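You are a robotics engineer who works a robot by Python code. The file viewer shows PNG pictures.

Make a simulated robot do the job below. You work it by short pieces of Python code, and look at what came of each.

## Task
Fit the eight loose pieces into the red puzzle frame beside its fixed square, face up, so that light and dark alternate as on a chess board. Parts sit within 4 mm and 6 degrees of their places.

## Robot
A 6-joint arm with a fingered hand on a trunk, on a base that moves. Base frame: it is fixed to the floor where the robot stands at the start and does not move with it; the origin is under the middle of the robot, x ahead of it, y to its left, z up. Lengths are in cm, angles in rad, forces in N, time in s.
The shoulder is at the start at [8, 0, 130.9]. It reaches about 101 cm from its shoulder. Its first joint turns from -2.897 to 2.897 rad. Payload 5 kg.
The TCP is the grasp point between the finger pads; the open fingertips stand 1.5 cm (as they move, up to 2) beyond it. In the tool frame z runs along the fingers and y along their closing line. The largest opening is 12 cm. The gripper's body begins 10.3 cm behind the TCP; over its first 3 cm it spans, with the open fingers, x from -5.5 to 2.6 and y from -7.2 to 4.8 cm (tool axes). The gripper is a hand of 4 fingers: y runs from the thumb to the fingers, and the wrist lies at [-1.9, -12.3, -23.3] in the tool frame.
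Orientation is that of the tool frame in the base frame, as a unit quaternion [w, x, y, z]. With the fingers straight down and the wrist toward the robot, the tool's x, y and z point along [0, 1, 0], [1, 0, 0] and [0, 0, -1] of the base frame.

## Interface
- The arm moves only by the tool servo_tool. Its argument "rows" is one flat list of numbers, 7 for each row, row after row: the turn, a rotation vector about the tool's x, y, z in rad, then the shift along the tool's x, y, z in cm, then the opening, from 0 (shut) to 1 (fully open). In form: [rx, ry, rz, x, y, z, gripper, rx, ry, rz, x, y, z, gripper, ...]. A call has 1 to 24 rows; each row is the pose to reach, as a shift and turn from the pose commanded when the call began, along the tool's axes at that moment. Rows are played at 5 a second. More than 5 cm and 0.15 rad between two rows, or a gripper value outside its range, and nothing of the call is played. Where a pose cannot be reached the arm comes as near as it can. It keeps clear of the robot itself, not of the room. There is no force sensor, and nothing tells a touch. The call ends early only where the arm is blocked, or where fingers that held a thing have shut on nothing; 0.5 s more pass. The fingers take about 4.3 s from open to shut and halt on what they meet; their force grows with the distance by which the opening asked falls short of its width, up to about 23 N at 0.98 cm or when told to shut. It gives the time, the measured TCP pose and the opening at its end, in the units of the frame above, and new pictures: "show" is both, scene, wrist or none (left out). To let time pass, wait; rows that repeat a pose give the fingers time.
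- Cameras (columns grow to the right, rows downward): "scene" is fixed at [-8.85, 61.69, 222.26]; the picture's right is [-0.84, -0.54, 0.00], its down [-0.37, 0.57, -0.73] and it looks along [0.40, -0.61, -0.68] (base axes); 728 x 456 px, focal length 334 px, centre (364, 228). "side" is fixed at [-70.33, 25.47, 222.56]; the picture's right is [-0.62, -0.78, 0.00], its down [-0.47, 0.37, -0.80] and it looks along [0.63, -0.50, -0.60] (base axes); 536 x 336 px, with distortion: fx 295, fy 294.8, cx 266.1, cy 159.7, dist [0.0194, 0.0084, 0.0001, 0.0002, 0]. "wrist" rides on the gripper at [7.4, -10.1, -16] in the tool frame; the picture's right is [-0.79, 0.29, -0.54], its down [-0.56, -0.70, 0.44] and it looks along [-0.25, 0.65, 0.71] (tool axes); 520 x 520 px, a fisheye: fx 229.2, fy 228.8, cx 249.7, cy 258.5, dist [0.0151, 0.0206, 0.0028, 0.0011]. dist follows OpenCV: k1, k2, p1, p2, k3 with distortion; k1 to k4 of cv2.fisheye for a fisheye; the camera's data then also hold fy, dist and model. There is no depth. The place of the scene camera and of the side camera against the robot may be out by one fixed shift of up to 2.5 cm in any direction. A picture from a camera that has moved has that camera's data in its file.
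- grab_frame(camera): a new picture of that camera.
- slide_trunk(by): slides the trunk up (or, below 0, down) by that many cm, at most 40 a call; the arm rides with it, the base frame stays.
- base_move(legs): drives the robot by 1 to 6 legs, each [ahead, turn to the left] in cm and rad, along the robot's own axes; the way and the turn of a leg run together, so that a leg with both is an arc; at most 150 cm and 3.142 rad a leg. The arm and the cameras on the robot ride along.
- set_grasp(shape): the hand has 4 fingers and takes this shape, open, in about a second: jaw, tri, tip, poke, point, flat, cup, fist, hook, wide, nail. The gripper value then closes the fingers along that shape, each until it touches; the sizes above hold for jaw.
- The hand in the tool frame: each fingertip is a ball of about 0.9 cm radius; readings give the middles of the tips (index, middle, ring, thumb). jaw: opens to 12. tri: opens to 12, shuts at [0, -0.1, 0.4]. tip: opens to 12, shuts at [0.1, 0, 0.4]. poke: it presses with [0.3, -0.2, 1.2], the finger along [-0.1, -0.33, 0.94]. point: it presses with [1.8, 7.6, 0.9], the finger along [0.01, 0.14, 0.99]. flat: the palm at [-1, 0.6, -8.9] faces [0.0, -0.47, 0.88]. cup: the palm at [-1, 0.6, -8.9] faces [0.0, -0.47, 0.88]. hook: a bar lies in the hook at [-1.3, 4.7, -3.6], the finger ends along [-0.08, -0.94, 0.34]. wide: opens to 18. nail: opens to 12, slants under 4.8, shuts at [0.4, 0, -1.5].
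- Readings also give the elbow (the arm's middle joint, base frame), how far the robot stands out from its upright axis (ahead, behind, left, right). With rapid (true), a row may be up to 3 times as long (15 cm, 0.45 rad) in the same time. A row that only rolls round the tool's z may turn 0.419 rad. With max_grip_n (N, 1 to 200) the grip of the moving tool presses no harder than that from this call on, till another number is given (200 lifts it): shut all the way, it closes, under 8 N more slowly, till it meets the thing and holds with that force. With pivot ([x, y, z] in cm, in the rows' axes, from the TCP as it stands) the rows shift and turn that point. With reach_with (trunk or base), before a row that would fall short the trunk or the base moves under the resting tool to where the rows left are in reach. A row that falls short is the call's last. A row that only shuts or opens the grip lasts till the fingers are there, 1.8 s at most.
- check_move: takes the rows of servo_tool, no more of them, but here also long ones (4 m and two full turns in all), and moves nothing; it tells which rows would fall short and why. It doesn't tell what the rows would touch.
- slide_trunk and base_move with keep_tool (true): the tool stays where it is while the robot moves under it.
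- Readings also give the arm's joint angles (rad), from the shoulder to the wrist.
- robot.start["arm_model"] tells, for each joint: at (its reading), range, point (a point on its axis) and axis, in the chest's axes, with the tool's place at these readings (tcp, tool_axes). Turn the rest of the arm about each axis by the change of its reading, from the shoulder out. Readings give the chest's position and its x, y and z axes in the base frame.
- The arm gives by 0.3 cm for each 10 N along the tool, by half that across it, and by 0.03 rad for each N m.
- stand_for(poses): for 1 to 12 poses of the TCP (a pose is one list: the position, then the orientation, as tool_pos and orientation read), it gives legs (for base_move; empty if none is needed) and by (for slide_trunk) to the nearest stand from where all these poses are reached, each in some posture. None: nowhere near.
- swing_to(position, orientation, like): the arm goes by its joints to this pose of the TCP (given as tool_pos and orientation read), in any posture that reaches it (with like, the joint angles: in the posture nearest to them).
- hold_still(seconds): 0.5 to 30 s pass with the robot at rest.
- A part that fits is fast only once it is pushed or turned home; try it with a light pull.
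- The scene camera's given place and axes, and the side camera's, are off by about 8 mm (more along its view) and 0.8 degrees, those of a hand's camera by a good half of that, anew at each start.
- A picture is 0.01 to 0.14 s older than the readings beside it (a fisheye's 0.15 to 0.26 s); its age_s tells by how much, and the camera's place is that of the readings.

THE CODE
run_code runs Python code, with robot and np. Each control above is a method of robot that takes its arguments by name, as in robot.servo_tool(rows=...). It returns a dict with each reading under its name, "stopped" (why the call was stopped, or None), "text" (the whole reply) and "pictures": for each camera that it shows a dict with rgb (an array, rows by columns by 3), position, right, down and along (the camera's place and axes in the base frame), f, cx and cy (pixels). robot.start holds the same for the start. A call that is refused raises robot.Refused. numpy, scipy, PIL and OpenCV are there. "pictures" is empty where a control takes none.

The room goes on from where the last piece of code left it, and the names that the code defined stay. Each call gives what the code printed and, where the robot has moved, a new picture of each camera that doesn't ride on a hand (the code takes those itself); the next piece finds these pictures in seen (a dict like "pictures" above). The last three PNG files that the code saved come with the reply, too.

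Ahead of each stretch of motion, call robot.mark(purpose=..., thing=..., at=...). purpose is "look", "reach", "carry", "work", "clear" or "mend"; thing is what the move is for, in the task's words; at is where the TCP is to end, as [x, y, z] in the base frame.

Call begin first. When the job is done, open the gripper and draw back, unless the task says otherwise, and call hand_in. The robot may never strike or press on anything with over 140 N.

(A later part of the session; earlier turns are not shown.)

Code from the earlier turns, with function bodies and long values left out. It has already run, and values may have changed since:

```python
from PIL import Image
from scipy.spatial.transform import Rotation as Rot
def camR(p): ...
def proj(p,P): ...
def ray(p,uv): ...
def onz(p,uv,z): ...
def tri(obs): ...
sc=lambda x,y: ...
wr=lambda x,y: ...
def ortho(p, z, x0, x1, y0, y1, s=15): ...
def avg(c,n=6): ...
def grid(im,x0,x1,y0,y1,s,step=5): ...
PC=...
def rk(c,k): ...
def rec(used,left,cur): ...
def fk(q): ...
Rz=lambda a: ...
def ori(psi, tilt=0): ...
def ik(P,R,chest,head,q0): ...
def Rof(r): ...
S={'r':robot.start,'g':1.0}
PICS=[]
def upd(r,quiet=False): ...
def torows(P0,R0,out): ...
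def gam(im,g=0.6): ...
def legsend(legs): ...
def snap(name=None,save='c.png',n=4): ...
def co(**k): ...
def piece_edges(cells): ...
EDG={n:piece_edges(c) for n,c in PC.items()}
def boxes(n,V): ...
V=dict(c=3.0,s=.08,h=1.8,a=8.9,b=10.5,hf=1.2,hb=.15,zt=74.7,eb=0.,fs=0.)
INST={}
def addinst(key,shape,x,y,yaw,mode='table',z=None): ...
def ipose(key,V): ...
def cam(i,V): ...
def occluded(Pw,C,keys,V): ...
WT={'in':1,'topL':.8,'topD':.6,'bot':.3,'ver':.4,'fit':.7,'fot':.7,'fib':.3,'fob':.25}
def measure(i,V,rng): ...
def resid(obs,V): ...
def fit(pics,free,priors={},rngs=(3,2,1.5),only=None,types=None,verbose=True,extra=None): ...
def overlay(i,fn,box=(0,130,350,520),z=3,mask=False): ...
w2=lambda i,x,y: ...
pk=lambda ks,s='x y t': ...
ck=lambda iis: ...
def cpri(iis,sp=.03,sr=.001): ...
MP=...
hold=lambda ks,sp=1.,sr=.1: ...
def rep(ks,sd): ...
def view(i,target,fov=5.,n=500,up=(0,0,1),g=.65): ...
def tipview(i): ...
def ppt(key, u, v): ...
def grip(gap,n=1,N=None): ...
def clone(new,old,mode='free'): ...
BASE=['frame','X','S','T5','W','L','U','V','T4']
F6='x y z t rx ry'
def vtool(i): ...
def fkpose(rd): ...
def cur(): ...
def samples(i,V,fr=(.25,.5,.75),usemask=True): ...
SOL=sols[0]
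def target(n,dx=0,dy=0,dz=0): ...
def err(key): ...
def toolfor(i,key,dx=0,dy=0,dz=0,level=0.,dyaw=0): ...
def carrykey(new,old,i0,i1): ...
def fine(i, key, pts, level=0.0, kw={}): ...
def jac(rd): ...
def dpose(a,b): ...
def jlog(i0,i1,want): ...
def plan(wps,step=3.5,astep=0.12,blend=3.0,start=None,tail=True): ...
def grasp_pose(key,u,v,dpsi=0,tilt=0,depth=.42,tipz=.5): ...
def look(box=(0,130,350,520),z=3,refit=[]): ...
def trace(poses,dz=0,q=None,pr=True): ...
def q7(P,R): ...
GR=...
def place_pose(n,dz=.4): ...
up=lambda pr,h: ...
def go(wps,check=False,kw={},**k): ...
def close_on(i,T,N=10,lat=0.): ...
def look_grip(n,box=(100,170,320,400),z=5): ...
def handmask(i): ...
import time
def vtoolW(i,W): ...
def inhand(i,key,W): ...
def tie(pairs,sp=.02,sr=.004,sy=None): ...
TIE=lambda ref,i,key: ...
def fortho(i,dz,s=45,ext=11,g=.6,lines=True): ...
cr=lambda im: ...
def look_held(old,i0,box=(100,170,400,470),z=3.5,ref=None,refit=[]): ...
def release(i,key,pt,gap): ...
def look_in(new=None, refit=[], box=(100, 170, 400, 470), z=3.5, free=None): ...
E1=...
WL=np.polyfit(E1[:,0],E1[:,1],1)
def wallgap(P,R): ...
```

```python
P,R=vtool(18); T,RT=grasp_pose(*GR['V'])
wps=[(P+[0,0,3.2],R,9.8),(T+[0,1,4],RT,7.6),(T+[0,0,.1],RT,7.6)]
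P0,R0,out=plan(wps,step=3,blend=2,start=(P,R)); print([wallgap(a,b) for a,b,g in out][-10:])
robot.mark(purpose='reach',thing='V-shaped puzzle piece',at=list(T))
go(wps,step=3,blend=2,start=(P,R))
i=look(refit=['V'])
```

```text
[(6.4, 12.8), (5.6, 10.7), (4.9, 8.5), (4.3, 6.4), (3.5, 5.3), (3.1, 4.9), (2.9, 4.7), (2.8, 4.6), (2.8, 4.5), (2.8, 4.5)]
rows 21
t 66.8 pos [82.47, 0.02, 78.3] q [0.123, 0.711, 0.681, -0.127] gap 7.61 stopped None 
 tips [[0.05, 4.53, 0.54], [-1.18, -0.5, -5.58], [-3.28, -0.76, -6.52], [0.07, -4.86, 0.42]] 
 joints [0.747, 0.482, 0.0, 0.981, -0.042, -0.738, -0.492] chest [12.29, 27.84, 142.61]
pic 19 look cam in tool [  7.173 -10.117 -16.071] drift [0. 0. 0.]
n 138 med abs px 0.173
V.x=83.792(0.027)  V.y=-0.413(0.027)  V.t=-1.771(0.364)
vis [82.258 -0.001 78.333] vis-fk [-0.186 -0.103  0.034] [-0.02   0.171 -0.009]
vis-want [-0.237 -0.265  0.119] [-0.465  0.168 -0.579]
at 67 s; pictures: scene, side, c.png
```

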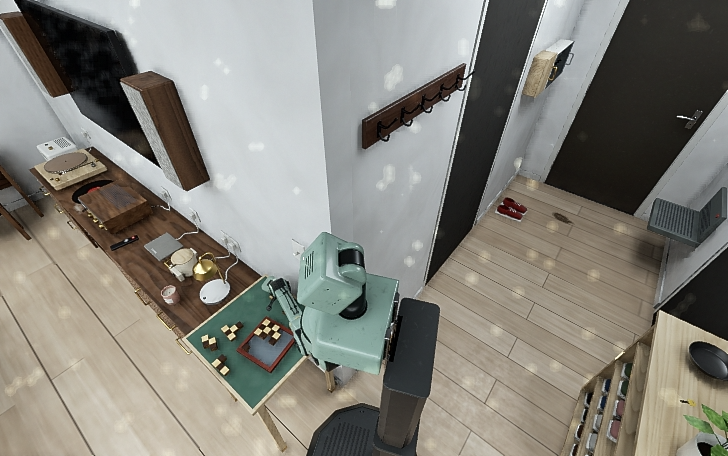

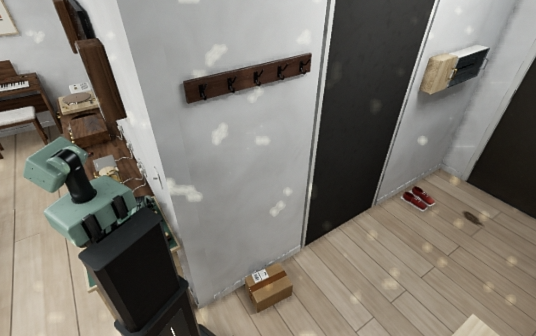

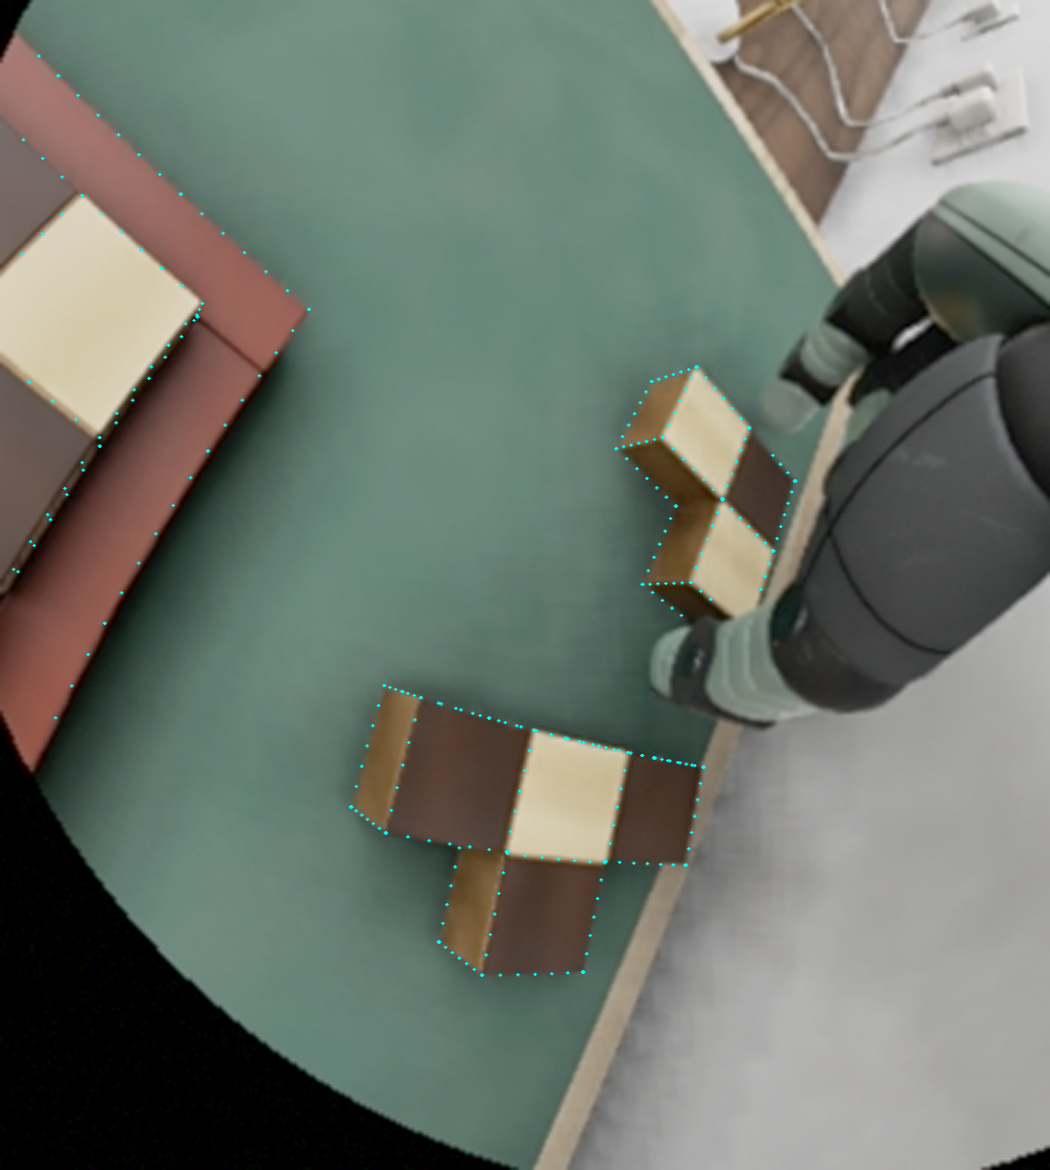

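```python
def grasp_pose(key,u,v,dpsi=0,tilt=0,depth=.42,tipz=.5):
    R=ori(np.degrees(V[key+'.t'])+dpsi,tilt); G=ppt(key,u,v); G[2]+=V['h']-depth
    return G-R@np.array([0,.08,tipz]),R
T,RT=grasp_pose(*GR['V'])
close_on(19,T,lat=.9)
i,key=look_grip('V'); S['ref']=(i,key)
```

```text
t 69.3 pos [82.51, 0.24, 78.09] q [0.123, 0.711, 0.681, -0.127] gap 4.92 stopped None 
 tips [[0.08, 3.3, 0.49], [-1.06, -0.39, -6.7], [-3.27, -0.66, -7.58], [-0.08, -3.7, 0.33]] 
 joints [0.744, 0.482, 0.0, 0.977, -0.045, -0.731, -0.485] chest [12.27, 27.85, 142.61]
pic 20 grip cam in tool [  7.59  -10.25  -15.986] drift [0. 0. 0.]
n 132 med abs px 0.187
V_20.x=83.682(0.028)  V_20.y=-0.402(0.030)  V_20.z=76.175(0.010)  V_20.t=-1.473(0.399)  V_20.rx=-0.022(0.113)  V_20.ry=0.008(0.113)
vis [82.326  0.251 78.113] in hand [0.123 1.381 2.024] up [-0.351  0.    -0.936] x [ 0.015  1.    -0.005]
tip depth under top [np.float64(0.44), np.float64(0.23)]
at 69 s; pictures: scene, side, c.png
```

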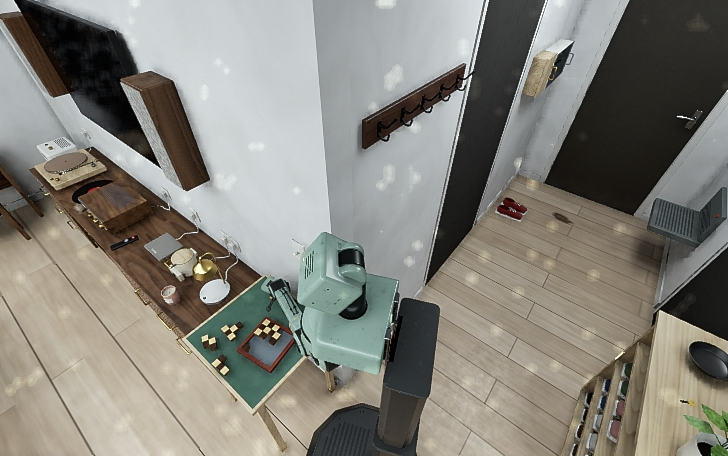

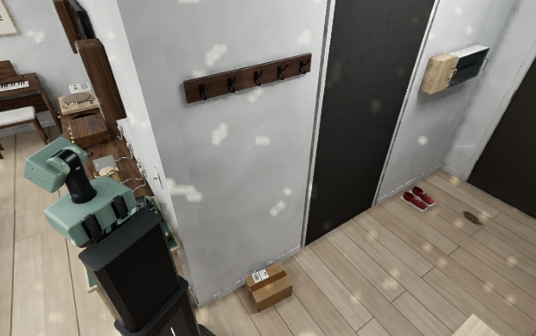

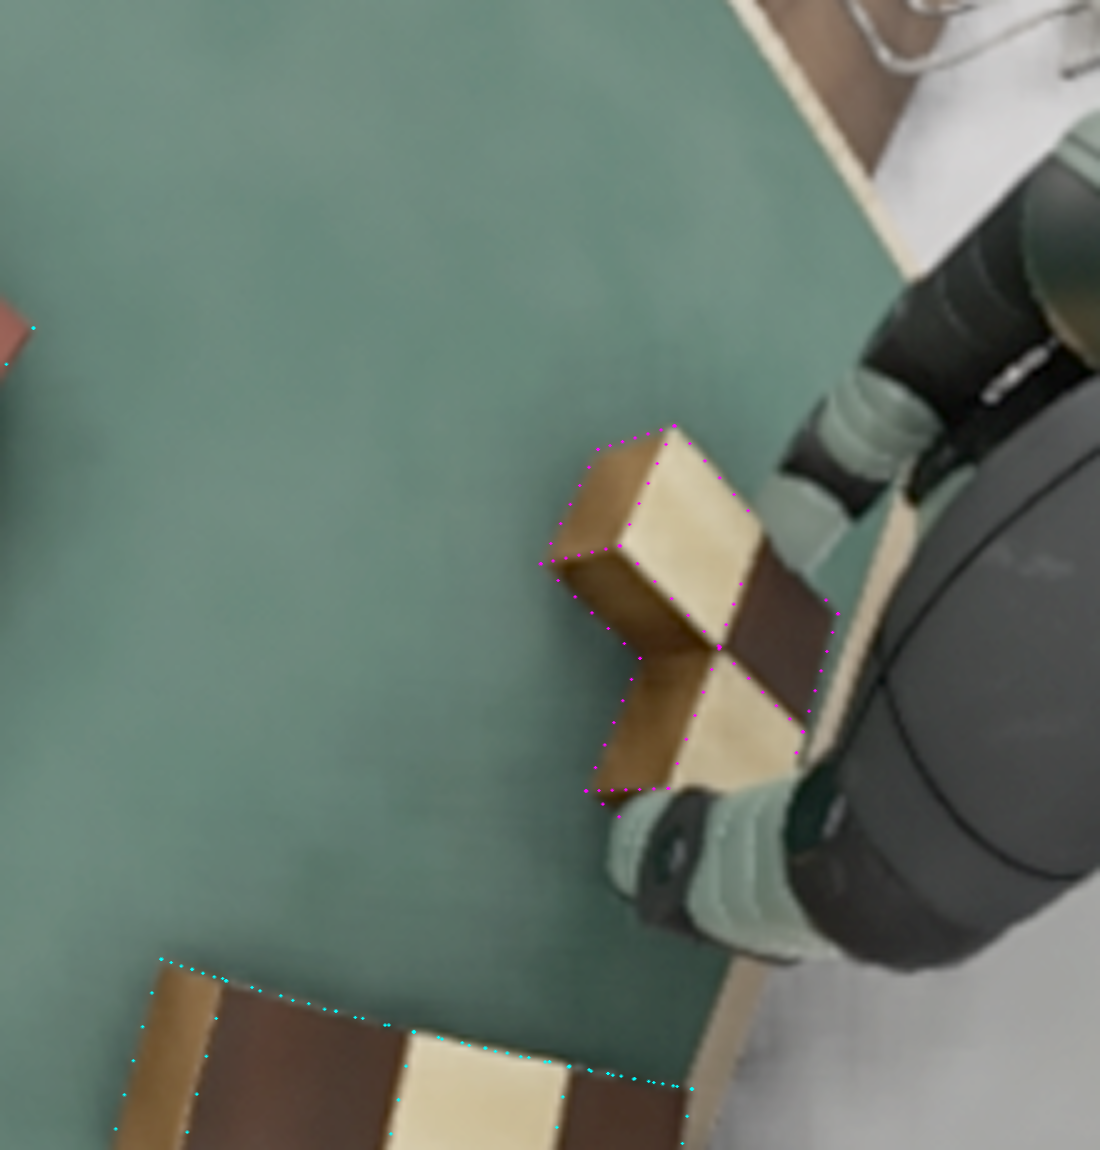

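```python
P,R=vtool(20); T,RT=toolfor(20,'V_20',-.6,-.6,1.6)
robot.mark(purpose='carry',thing='V-shaped puzzle piece',at=list(toolfor(20,'V_20',0,0,.4)[0]))
wps=[(P+[0,1,4.3],R,0),(T+[0,0,2.6],RT,0),(T,RT,0)]
P0,R0,out=plan(wps,step=3,blend=2,start=(P,R)); print([wallgap(a,b) for a,b,g in out][:8])
go(wps,step=3,blend=2,start=(P,R))
i,key=look_held('V_20',20,box=(60,170,400,500),z=3)
```

```text
[(3.0, 5.0), (3.3, 5.3), (3.9, 5.9), (5.3, 8.9), (6.7, 12.2), (8.1, 15.4), (9.7, 18.4), (11.3, 21.3)]
rows 21
t 74.0 pos [71.81, 27.1, 80.6] q [0.003, 0.984, 0.024, -0.179] gap 4.95 stopped None 
 tips [[0.06, 3.2, 0.58], [-1.03, -0.32, -7.05], [-3.29, -0.44, -7.86], [0.11, -3.75, 0.28]] 
 joints [0.152, 0.569, 0.0, 0.902, -0.627, -1.845, 1.506] chest [12.28, 27.86, 142.61]
pic 21 V_20 cam in tool [  7.4   -10.069 -15.987] drift [0. 0. 0.]
free: V_21 offset in frame [-0.704 -0.401  1.823] rot deg [-1.249  0.383 -1.034]
   in-hand change [-0.036 -0.024 -0.064] [-0.916 -0.141  1.604]
n 364 med abs px 0.201
tied: V_21 offset in frame [-0.733 -0.404  1.773] rot deg [-0.539  0.27  -1.31 ]
   in-hand change [-0.045 -0.021 -0.007] [-0.153 -0.038  1.611]
vis-want [-0.1    0.165  0.152] [0.153 0.207 0.144]
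tip bottoms over floor [2.22, 2.5] rim 1.03
at 74 s; pictures: scene, side, c.png
```

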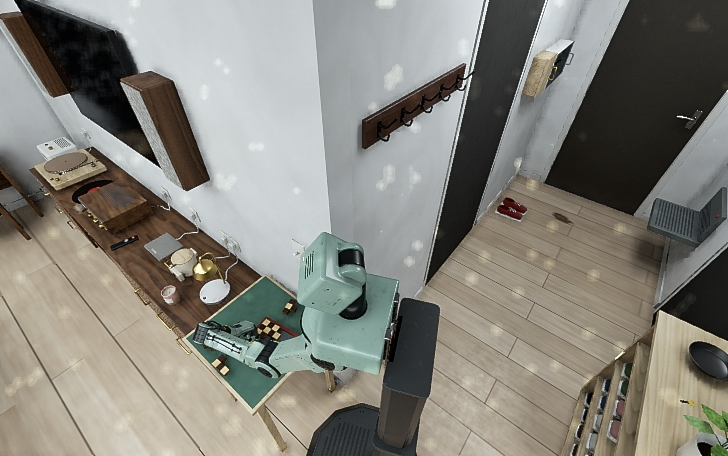

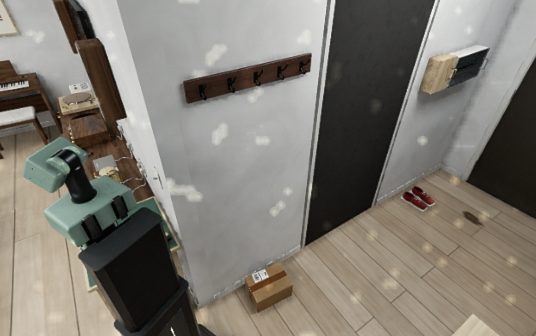

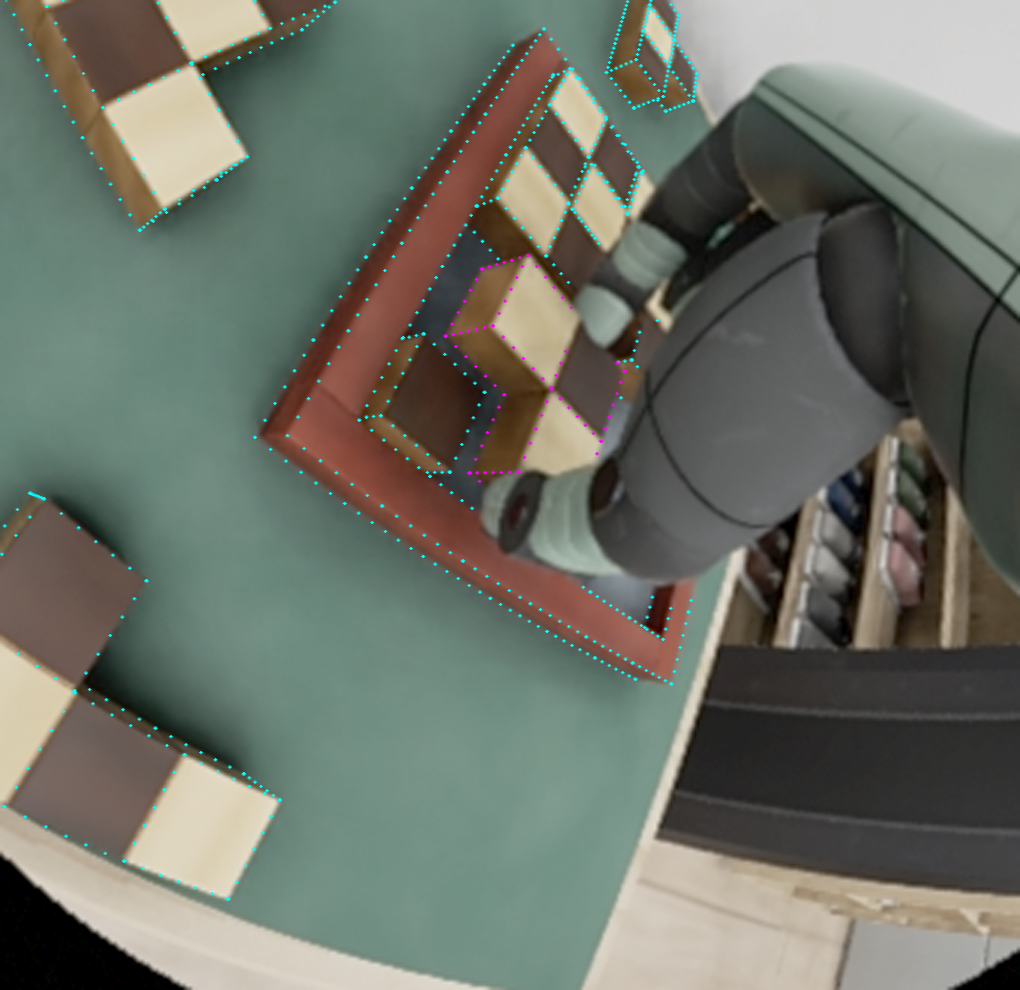

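```python
DK=['c','s','h','a','b','hf','hb','sb','hi']; V['sb']=0.; V['hi']=V['hb']
def ext(A,ty):
    B=np.zeros((3,9)); B[:,:7]=A[:,:7]
    if ty in('bot','ver') and A[2,2]==0: B[:,7]=A[:,1]
    if ty=='fib': B[:,8]=A[:,6]; B[:,6]=0
    return B
EDG={n:[(ext(a,t),ext(b,t),t) for a,b,t in E] for n,E in EDG.items()}
def boxes(n,V):
    c,s,h,a,b,hf,hb=[V[k] for k in DK[:7]]
    if n=='frame': return [([a,-b,0],[b,b,hf]),([-b,-b,0],[-a,b,hf]),([-b,a,0],[b,b,hf]),([-b,-b,0],[b,-a,hf])]
    o=[]; e=c/2-s
    for (i,j) in PC[n]:
        for d in [(1,0),(0,1)]:
            if (i+d[0],j+d[1]) in PC[n]: o.append(([i*c-e,j*c-e,0],[(i+d[0])*c+e,(j+d[1])*c+e,h]))
    return o or [([-e,-e,0],[e,e,h])]
_samples=samples
def samples(i,W,fr=(.25,.5,.75),usemask=True):
    out=_samples(i,{**W,'sb':0.},fr,usemask); cm=cam(i,W); D=np.array([W[k] for k in DK])
    for k,s in out.items():
        if len(s['A']):
            t,R=ipose(k,W); s['uv']=proj(cm,(s['A']@D)@R.T+t)
    return out
GL=DK+['zt','eb','fs','mx','my','mz','mrx','mry','mrz']
ALLP=[0,1,2,4,7,10,11,12,14,18,19,20,21]
INST['V_20']=('V','table')
def bundle(pics,pairs=[],rngs=(2,1.5)):
    ks=sorted(set(k for i in pics for k in PICS[i]['keys']))
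    fr=[q for k in ks for q in pk([k],F6 if INST[k][1]=='free' else 'x y t')]
    t0=time.time()
    obs,sd=fit(pics,fr+ck(pics)+GL,{**cpri(pics,.1,.002),**MP,'c':(2.8,.002),**hold(ks,.5,.05)},rngs=rngs,extra=tie(pairs,np.array([.08,.1,.03]),.006,.03))
    print(round(time.time()-t0),'s'); rep(GL,sd)
    t,R=ipose('frame',V); print('X local',R.T@(ipose('X',V)[0]-t)); return obs,sd
obs,sd=bundle(ALLP,[((20,'V_20'),(21,'V_21'))])
for k in ['Fi','Fi18','Ui18','V_21']: err(k)
rs=resid(obs,V); ty=np.concatenate([o['ty'] for o in obs]); rr=np.concatenate(rs)
for t in WT: print(t,(ty==t).sum(),np.median(rr[ty==t]).round(2),np.median(np.abs(rr[ty==t])).round(2))
Image.fromarray(np.vstack([np.hstack([view(19,ppt('V',-.5,.5)+[0,0,1],8,g=.5)[0],view(19,ppt('T4',-.3,.5)+[0,0,1],8,g=.5)[0]]),np.hstack([view(21,ppt('T5',-.5,0)+[0,0,1],7,g=.5)[0],view(21,ppt('V_21',-.5,.5)+[0,0,0],9,g=.5)[0]])])).save('a.png')
```

```text
n 4064 med abs px 0.113
14 s
c=2.800(0.002)  s=0.033(0.003)  h=1.900(0.016)  a=8.463(0.009)  b=10.022(0.010)  hf=1.789(0.018)  hb=0.798(0.010)  sb=0.029(0.008)  hi=0.729(0.026)  zt=76.128(0.109)  eb=0.153(0.012)  fs=0.001(0.001)  mx=-0.212(0.044)  my=-0.164(0.043)  mz=0.147(0.101)  mrx=0.077(0.069)  mry=-0.029(0.055)  mrz=0.038(0.077)
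X local [7.016 6.99  0.798]
Fi offset in frame [-0.217  0.001  0.   ] rot deg [0.    0.    0.137]
Fi18 offset in frame [-0.175 -0.007  0.   ] rot deg [ 0.     0.    -0.034]
Ui18 offset in frame [ 0.037 -0.067  0.   ] rot deg [ 0.     0.    -0.278]
V_21 offset in frame [-0.734 -0.408  1.736] rot deg [-0.543  0.188 -1.243]
in 576 0.01 0.07
topL 886 -0.04 0.11
topD 716 0.06 0.16
bot 599 -0.04 0.12
ver 228 0.03 0.15
fit 311 0.01 0.11
fot 498 -0.01 0.09
fib 143 -0.01 0.1
fob 107 0.34 0.34
at 74 s; pictures: a.png
```

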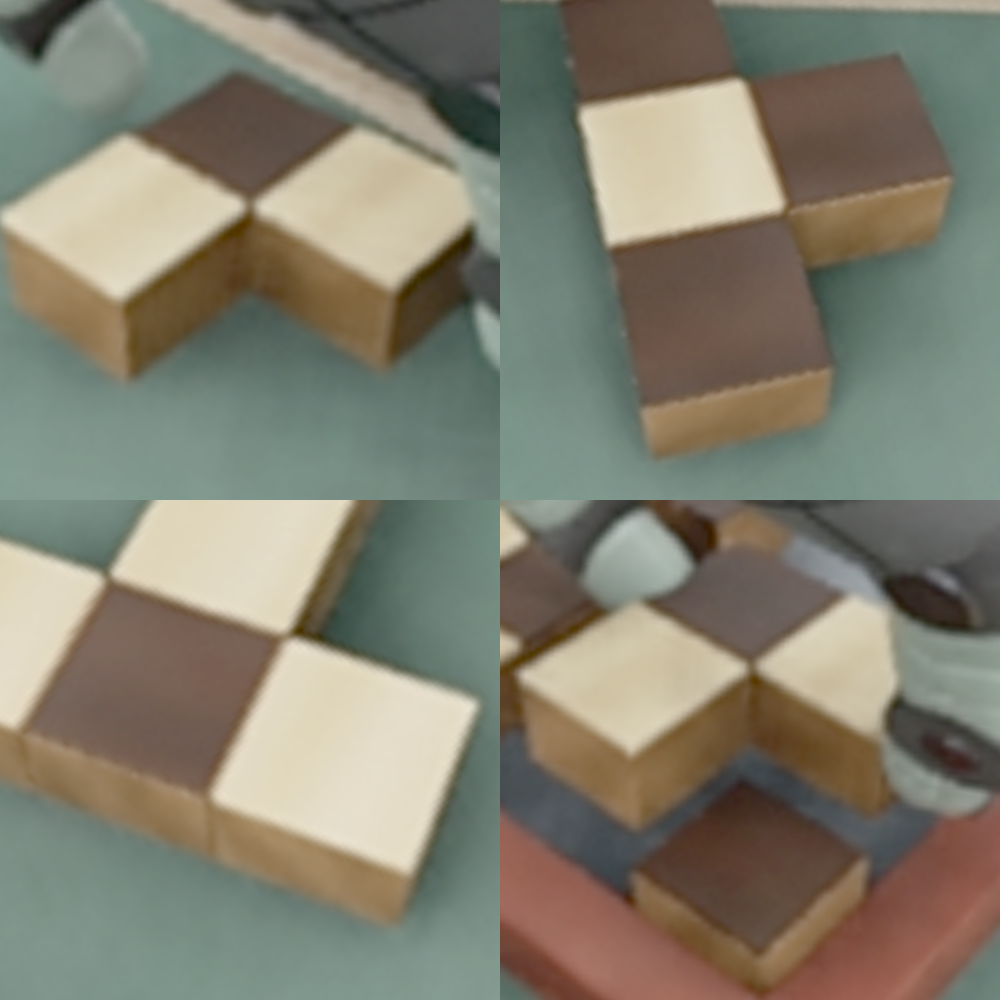

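```python
fine(21,'V_21',[(-.62,-.36,1.5,-.8),(-.45,-.3,1.1,-.3),(-.3,-.24,.7),(-.16,-.12,.48),(-.03,-.02,.38),(.04,.04,.35),(.05,.05,.34)])
i,key=look_held('V_21',21)
```

```text
t 75.5 pos [72.58, 27.72, 79.43] q [0.002, 0.984, 0.034, -0.177] gap 4.94 stopped None 
 tips [[-0.01, 3.31, 0.5], [-1.03, -0.32, -7.05], [-3.29, -0.44, -7.86], [0.01, -3.57, 0.35]] 
 joints [0.145, 0.6, 0.0, 0.812, -0.616, -1.785, 1.532] chest [12.21, 27.82, 142.61]
pic 22 V_21 cam in tool [  7.287 -10.007 -15.927] drift [0. 0. 0.]
free: V_22 offset in frame [0.188 0.056 0.6  ] rot deg [0.825 0.105 1.972]
   in-hand change [-0.016 -0.078 -0.153] [ 0.081 -0.208 -0.651]
n 339 med abs px 0.152
tied: V_22 offset in frame [ 0.094 -0.043  0.487] rot deg [0.727 0.016 2.005]
   in-hand change [-0.065  0.022 -0.015] [-0.021 -0.119 -0.648]
vis-want [ 0.057 -0.06   0.145] [ 0.408 -0.231 -0.022]
tip bottoms over floor [1.02, 1.22] rim 0.99
at 76 s; pictures: scene, side, c.png
```

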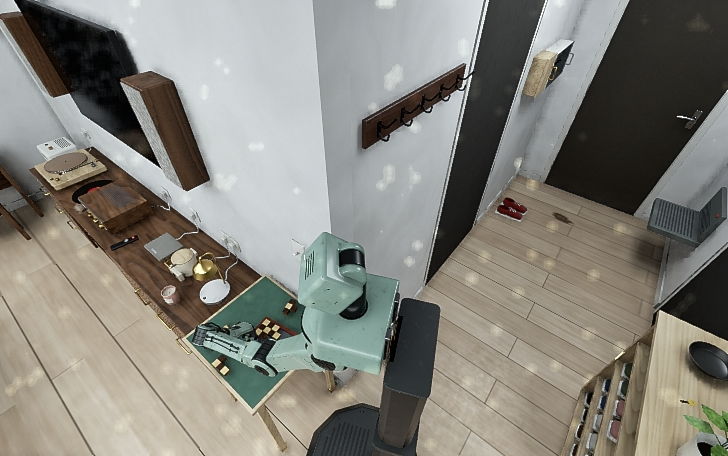

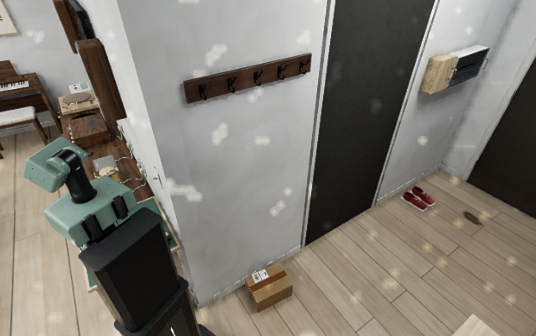

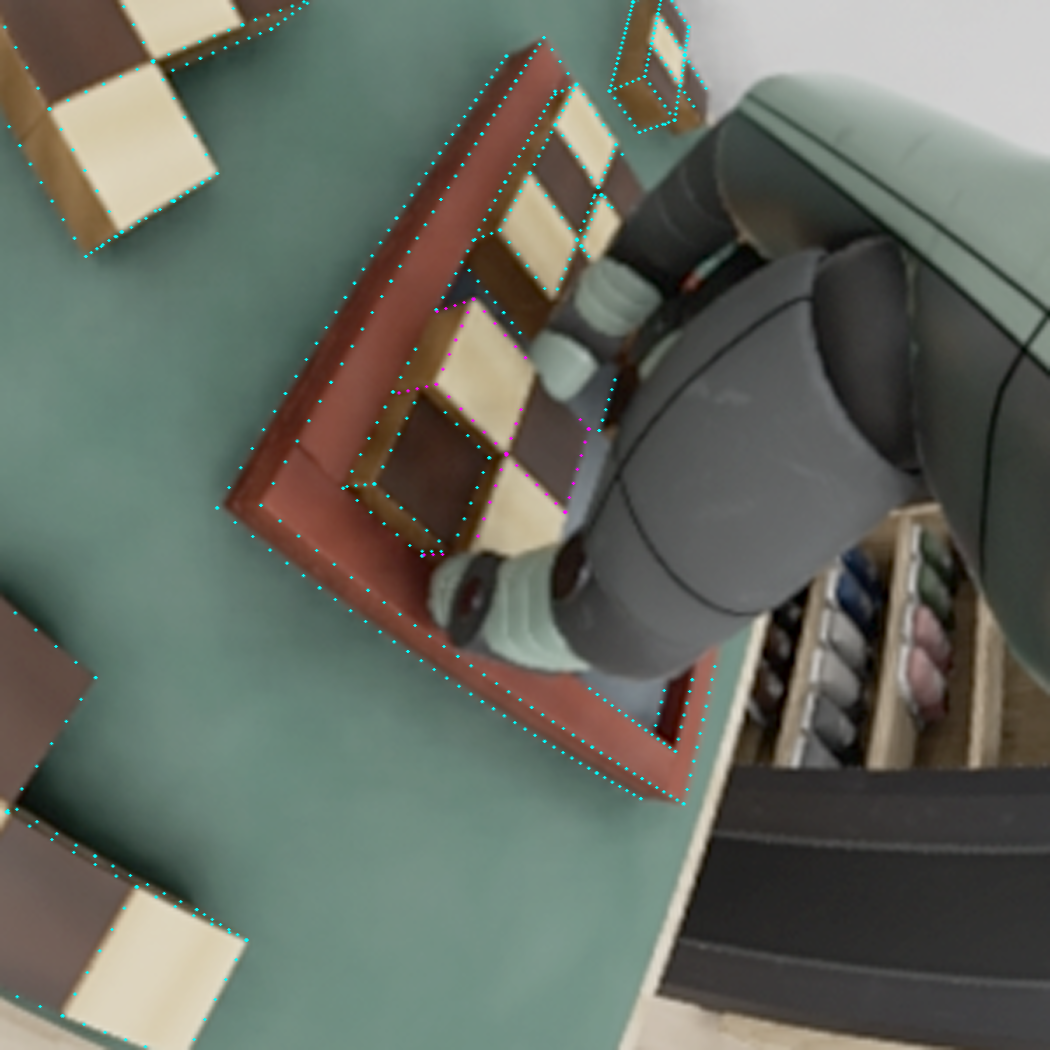

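```python
robot.mark(purpose='clear',thing='V-shaped puzzle piece',at=list(vtool(22)[0]+[0,0,4]))
release(22,'V_22',(.05,-.02,.6,1.1),6.7)
i=look_in('V_22')
```

```text
t 77.4 pos [72.55, 27.76, 79.42] q [0.002, 0.983, 0.027, -0.179] gap 6.75 stopped None 
 tips [[-0.03, 4.27, 0.5], [-1.09, -0.39, -5.63], [-3.31, -0.99, -6.51], [-0.12, -4.37, 0.29]] 
 joints [0.147, 0.609, 0.0, 0.794, -0.611, -1.789, 1.546] chest [12.27, 27.86, 142.61]
pic 23 in cam in tool [  7.395 -10.011 -15.998] drift [0. 0. 0.]
n 333 med abs px 0.152
Vi23 offset in frame [-0.056  0.039  0.   ] rot deg [0.    0.    0.157]
     sd [0.015 0.018 0.408]
free check tmp offset in frame [0.05  0.146 0.104] rot deg [ 0.246 -0.291 -0.063]
at 77 s; pictures: scene, side, c.png
```

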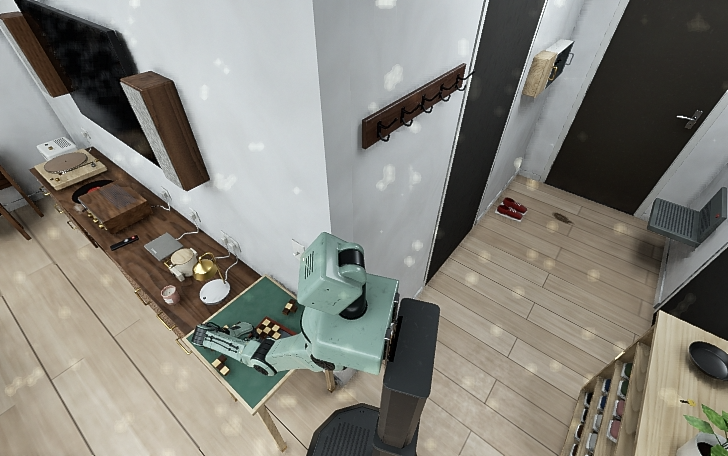

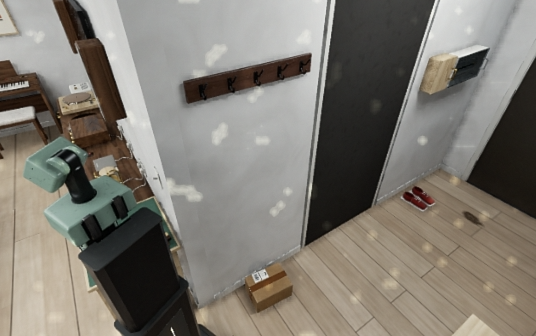

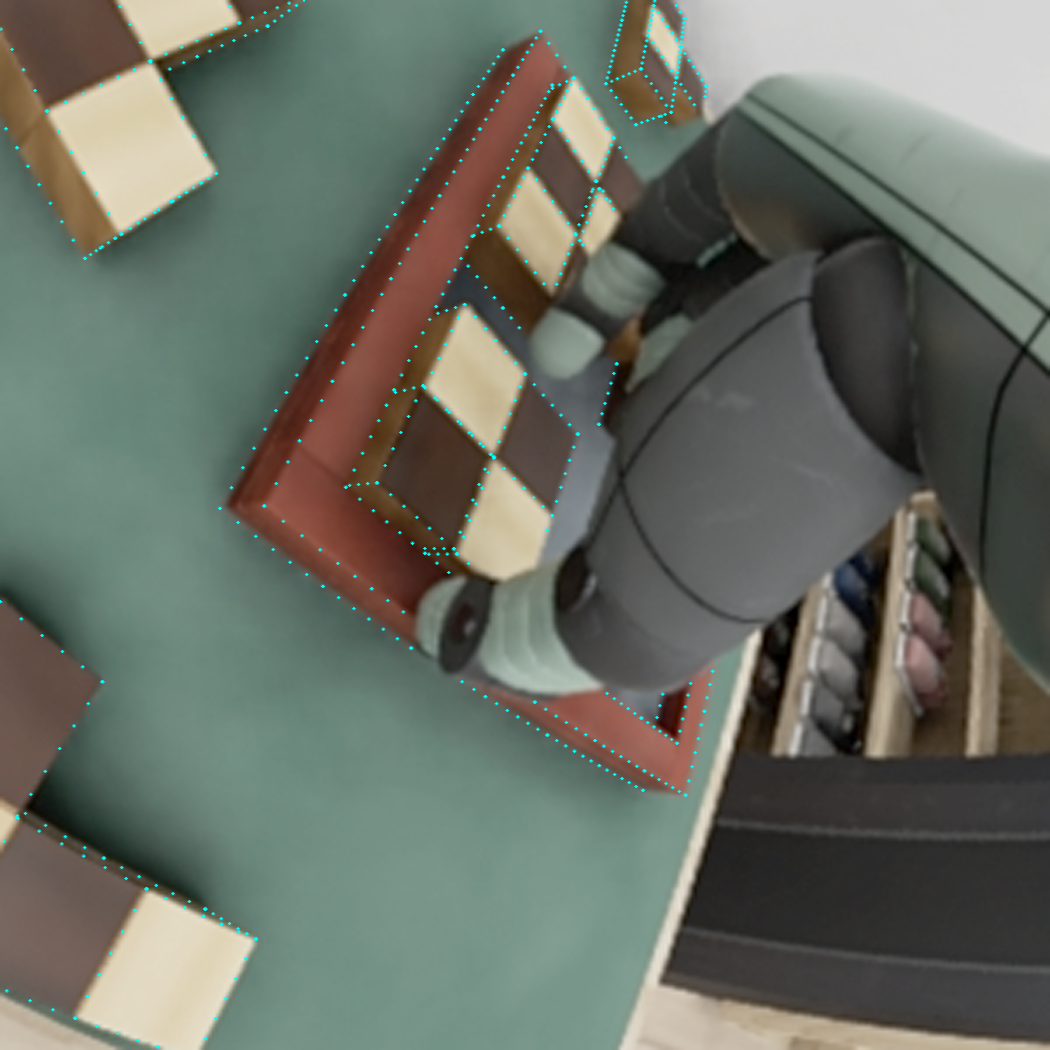

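```python
P,R=vtool(23)
go([(P+[0,0,3.6],R,6.7)],step=2,start=(P,R),tail=False)
GR['T5']=('T5',.06,-1,-90,0); T,RT=grasp_pose(*GR['T5'])
robot.mark(purpose='reach',thing='large T-shaped puzzle piece',at=list(T))
r=upd(robot.base_move(legs=[[7.6,0]]))
HEAD=np.arctan2(S['r']['chest axes'][0][1],S['r']['chest axes'][0][0])
go([(T+[0,0,3.8],RT,10.4),(T+[0,0,.05],RT,10.4)],step=2.2,blend=1.5)
i=look(refit=['T5'])
```

```text
rows 6
t 78.9 pos [72.61, 27.85, 82.97] q [0.002, 0.984, 0.028, -0.178] gap 6.75 stopped None 
 tips [[-0.03, 4.27, 0.5], [-1.09, -0.39, -5.63], [-3.31, -0.99, -6.51], [-0.12, -4.37, 0.29]] 
 joints [0.145, 0.581, 0.0, 0.953, -0.632, -1.895, 1.47] chest [12.27, 27.86, 142.61]
t 80.1 pos [79.87, 30.14, 83.18] q [0.001, 0.984, 0.027, -0.178] gap 6.77 stopped None 
 tips [[-0.03, 4.27, 0.5], [-1.09, -0.39, -5.63], [-3.31, -0.99, -6.51], [-0.12, -4.37, 0.29]] 
 joints [0.145, 0.581, 0.0, 0.953, -0.632, -1.895, 1.47] chest [19.21, 30.12, 142.62]
rows 15
t 83.2 pos [86.82, 25.87, 78.1] q [0.001, 0.996, -0.09, -0.001] gap 10.5 stopped None 
 tips [[0.01, 6.15, 0.47], [-1.09, -0.39, -5.63], [-3.31, -0.99, -6.51], [-0.01, -6.2, 0.3]] 
 joints [0.22, 0.663, 0.0, 0.675, -0.618, -1.548, 1.925] chest [19.55, 30.19, 142.68]
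pic 24 look cam in tool [  7.441  -9.968 -16.078] drift [0. 0. 0.]
n 201 med abs px 0.105
T5.x=87.079(0.014)  T5.y=28.552(0.018)  T5.t=-10.208(0.194)
vis [86.927 25.935 77.963] vis-fk [ 0.122  0.064 -0.103] [ 0.001  0.016 -0.099]
vis-want [ 0.19   0.054 -0.195] [ 0.023  0.244 -0.116]
at 83 s; pictures: scene, side, c.png
```

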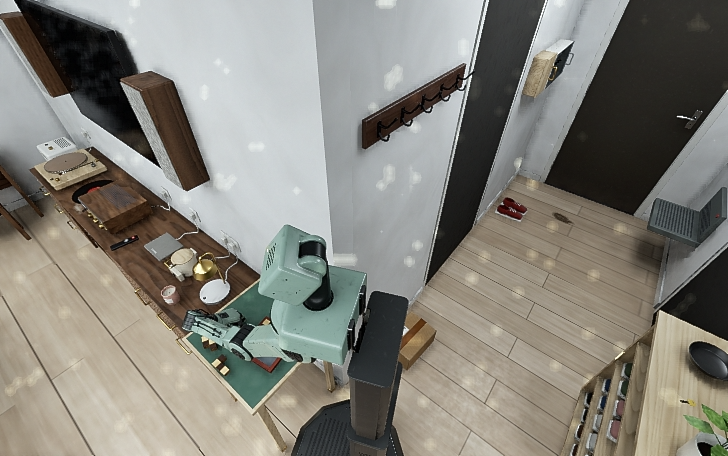

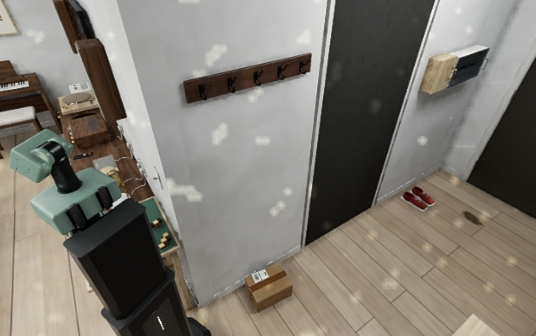

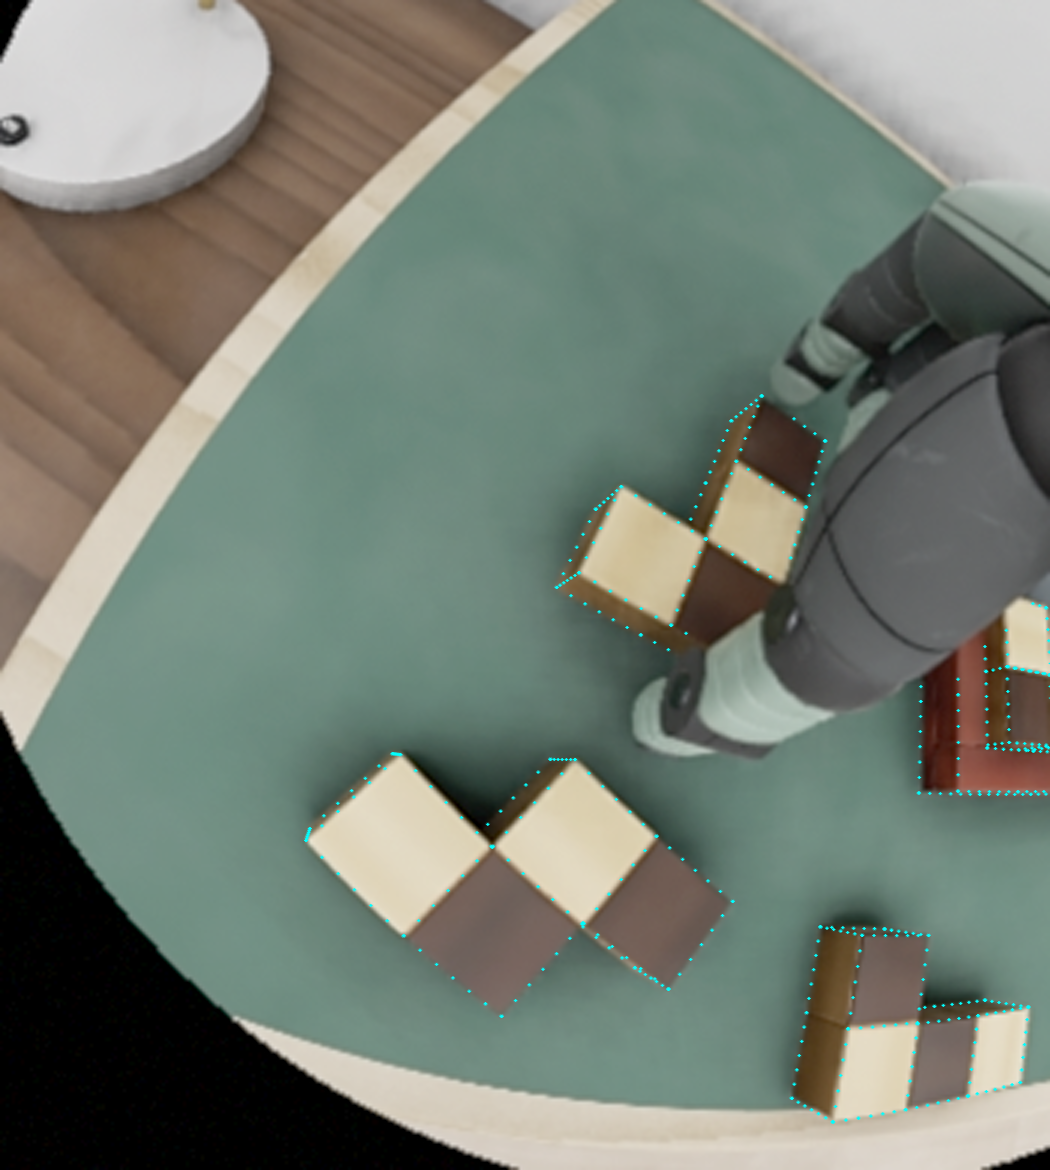

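```python
T,RT=grasp_pose(*GR['T5'])
close_on(24,T-[0,0,.03],lat=.7)
i,key=look_grip('T5'); S['ref']=(i,key)
tp=np.array(S['r']['fingertips']); assert 9.2<tp[0,1]-tp[3,1]<10.3
P,R=vtool(i); T,RT=toolfor(i,key,-.13,.02,2.45)
robot.mark(purpose='carry',thing='large T-shaped puzzle piece',at=list(T-[0,0,2]))
go([(P+[0,0,4.4],R,0),(T+[0,0,1.8],RT,0),(T,RT,0)],step=2.6,blend=1.8,start=(P,R))
i,key=look_held(key,i,box=(20,150,320,450))
```

```text
t 85.6 pos [86.69, 25.82, 78.01] q [0.0, 0.996, -0.09, -0.001] gap 7.77 stopped None 
 tips [[0.05, 4.83, 0.53], [-1.12, -0.42, -6.72], [-3.35, -0.69, -7.56], [0.03, -4.88, 0.33]] 
 joints [0.22, 0.656, 0.0, 0.688, -0.618, -1.553, 1.922] chest [19.56, 30.2, 142.68]
pic 25 grip cam in tool [  7.502 -10.217 -16.005] drift [0. 0. 0.]
n 197 med abs px 0.114
T5_25.x=87.079(0.015)  T5_25.y=28.576(0.019)  T5_25.z=76.129(0.010)  T5_25.t=-9.766(0.204)  T5_25.rx=-0.017(0.110)  T5_25.ry=0.005(0.112)
vis [86.784 25.988 77.973] in hand [-0.168 -2.598  1.846] up [-0.004 -0.001 -1.   ] x [ 1.    -0.01  -0.004]
tip depth under top [np.float64(0.59), np.float64(0.38)]
rows 24
t 90.7 pos [71.79, 23.61, 81.37] q [0.004, 0.688, 0.726, -0.002] gap 7.67 stopped None 
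 tips [[0.05, 4.83, 0.53], [-1.05, -0.26, -7.07], [-3.25, -0.49, -7.69], [0.07, -4.98, 0.32]] 
 joints [0.653, -0.089, 0.0, 1.859, 0.246, -1.166, -0.422] chest [19.55, 30.2, 142.68]
pic 26 T5_25 cam in tool [  7.444  -9.993 -15.999] drift [0. 0. 0.]
free: T5_26 offset in frame [-0.311 -0.038  2.56 ] rot deg [ 0.329  0.116 -0.339]
   in-hand change [ 0.103 -0.011 -0.056] [0.255 0.578 0.58 ]
n 377 med abs px 0.094
tied: T5_26 offset in frame [-0.272 -0.077  2.504] rot deg [-0.179 -0.059 -0.337]
   in-hand change [0.064 0.028 0.001] [0.076 0.072 0.579]
vis-want [-0.166 -0.152  0.06 ] [-0.242 -0.128  0.243]
tip bottoms over floor [2.93, 3.13] rim 0.99
at 91 s; pictures: scene, side, c.png
```

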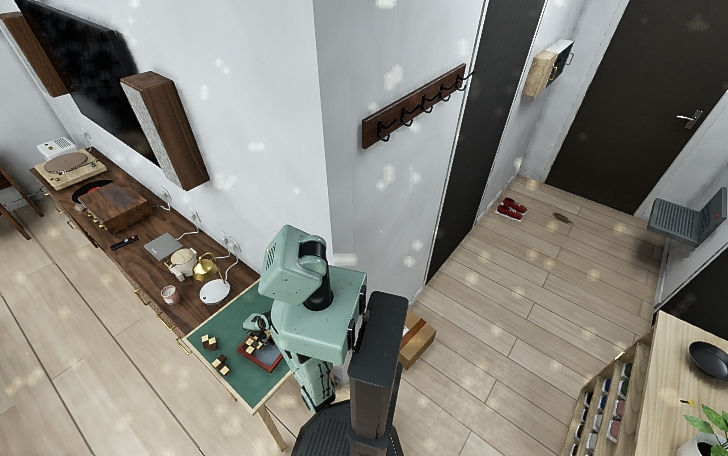

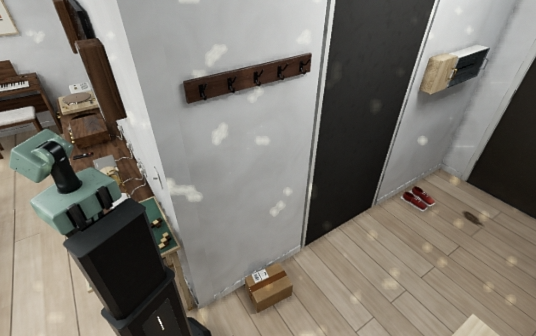

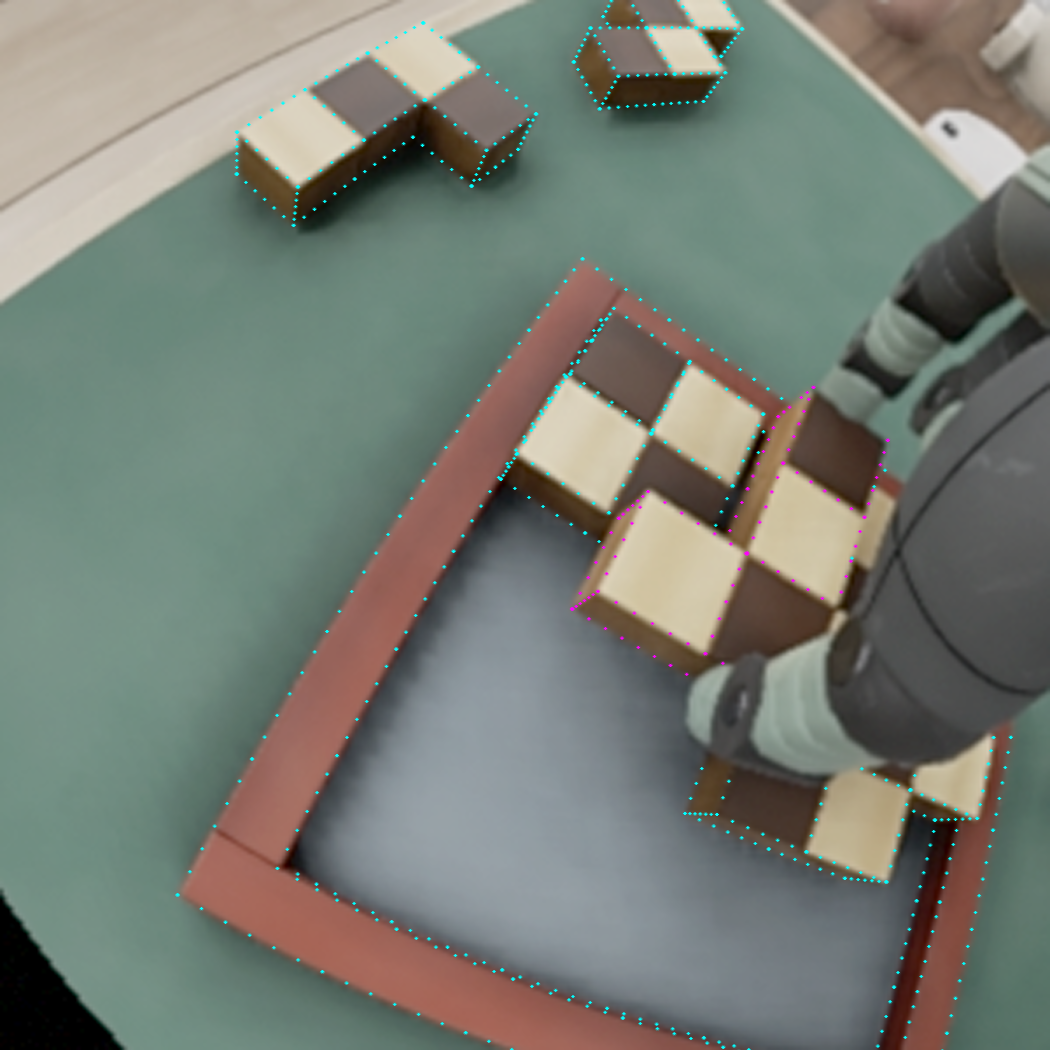

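```python
from scipy.optimize import minimize
def rects2(n,e,s=.045):
    k,a,b,_=SOL[n] if n!='X' else (0,5,5,0); th=k*np.pi/2+np.radians(e[2]); R=np.array([[np.cos(th),-np.sin(th)],[np.sin(th),np.cos(th)]]); t=np.array([(a-2.5)*2.8+e[0],(b-2.5)*2.8+e[1]])
    return [np.array([[lo[0],lo[1]],[hi[0],lo[1]],[hi[0],hi[1]],[lo[0],hi[1]]])@R.T+t for lo,hi in boxes(n,{**V,'s':s})]
def sat(A,B):
    best=-9
    for Q in (A,B):
        for j in (0,1):
            d=Q[j+1]-Q[j]; d/=np.linalg.norm(d); a=A@d;b=B@d; best=max(best,a.min()-b.max(),b.min()-a.max())
    return best
def off(key):
    t,R=ipose(key,V); tt,Rt=target(INST[key][0]); Rf=ipose('frame',V)[1]; e=Rf.T@(t-tt)
    return np.array([e[0],e[1],np.degrees(Rot.from_matrix(R@Rt.T).as_rotvec()[2])])
def placed(): return {INST[k][0]:off(k) for k in BASE if INST[k][1]=='in' and k!='X'}
def gaps(n,e,pl=None,walls=True):
    pl=placed() if pl is None else pl; A=rects2(n,e); g={}
    for m,o in {**pl,'X':(0,0,0)}.items():
        if m!=n: g[m]=min(sat(a,b) for a in A for b in rects2(m,o))
    if walls:
        Q=np.concatenate(A); g.update(far=8.455-Q[:,0].max(),near=8.455+Q[:,0].min(),left=8.455-Q[:,1].max(),right=8.455+Q[:,1].min())
    return g
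def best(n,pl=None,walls=True):
    pl=placed() if pl is None else pl
    f=lambda e:np.log(np.exp(-np.array(list(gaps(n,e,pl,walls).values()))*60).sum())/60+.002*e[2]**2+.02*(e[0]**2+e[1]**2)
    r=minimize(f,[0,0,0],method='Nelder-Mead',options=dict(initial_simplex=[[0,0,0],[-.1,0,0],[0,.1,0],[0,0,.5]],xatol=.003,fatol=.0003))
    print(n,'best',r.x,{k:round(float(v),2) for k,v in gaps(n,r.x,pl).items() if v<.7}); return r.x
print(placed())
obs,sd=fit([18,21,23,26],ck([18,21,23,26])+pk(['Fi18','Ui18','Vi23'])+pk(['T5_26'],F6),cpri([18,21,23,26],.15,.004),rngs=(2,1.5),extra=TIE(S['ref'],26,'T5_26'))
print(placed()); err('T5_26'); b=best('T5')
```

```text
{'F': array([-0.175, -0.007, -0.034]), 'U': array([ 0.037, -0.067, -0.278]), 'V': array([-0.056,  0.039,  0.157])}
n 1367 med abs px 0.129
{'F': array([-0.179, -0.03 ,  0.036]), 'U': array([ 0.049, -0.086, -0.051]), 'V': array([-0.065,  0.053, -0.196])}
T5_26 offset in frame [-0.274 -0.079  2.506] rot deg [-0.175 -0.06  -0.331]
T5 best [-0.12   0.019 -0.196] {'F': 0.13, 'U': 0.17, 'V': 0.13, 'far': 0.22}
at 91 s; pictures: none, as the robot has not moved
```

```python
def glide(i,key,b,zs,fr=(.5,.9),level=0.):
    e=off(key); pts=[]
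    for j,z in enumerate(zs):
        f=fr[j] if j<len(fr) else 1; q=e+(np.array(b)-e)*f; pts.append((q[0],q[1],z,q[2]))
    return fine(i,key,pts,level=level)
def show_gaps(key): print('gaps',{k:round(float(v),2) for k,v in gaps(INST[key][0],off(key)).items() if v<.7})
glide(26,'T5_26',b,[2.4,2.25,2.08,1.92,1.76,1.6,1.5,1.47])
i,key=look_held('T5_26',26,box=(60,190,340,450),z=4); show_gaps(key)
```

```text
t 92.5 pos [71.87, 23.7, 80.29] q [0.004, 0.688, 0.726, -0.002] gap 7.67 stopped None 
 tips [[0.05, 4.83, 0.53], [-1.05, -0.26, -7.07], [-3.25, -0.49, -7.69], [0.07, -4.98, 0.32]] 
 joints [0.649, -0.087, 0.0, 1.826, 0.25, -1.136, -0.428] chest [19.55, 30.2, 142.68]
pic 27 T5_26 cam in tool [  7.42  -10.003 -15.95 ] drift [0. 0. 0.]
free: T5_27 offset in frame [-0.182 -0.024  1.566] rot deg [ 0.077  0.251 -0.482]
   in-hand change [ 0.09  -0.015 -0.06 ] [0.375 0.286 0.684]
n 370 med abs px 0.105
tied: T5_27 offset in frame [-0.141 -0.055  1.505] rot deg [-0.203 -0.034 -0.461]
   in-hand change [0.06  0.026 0.   ] [0.087 0.009 0.665]
vis-want [-0.014 -0.08   0.034] [ 0.033  0.014 -0.175]
tip bottoms over floor [1.93, 2.13] rim 0.99
gaps {'F': 0.05, 'U': 0.07, 'V': 0.14, 'far': 0.23}
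at 93 s; pictures: scene, side, c.png
```

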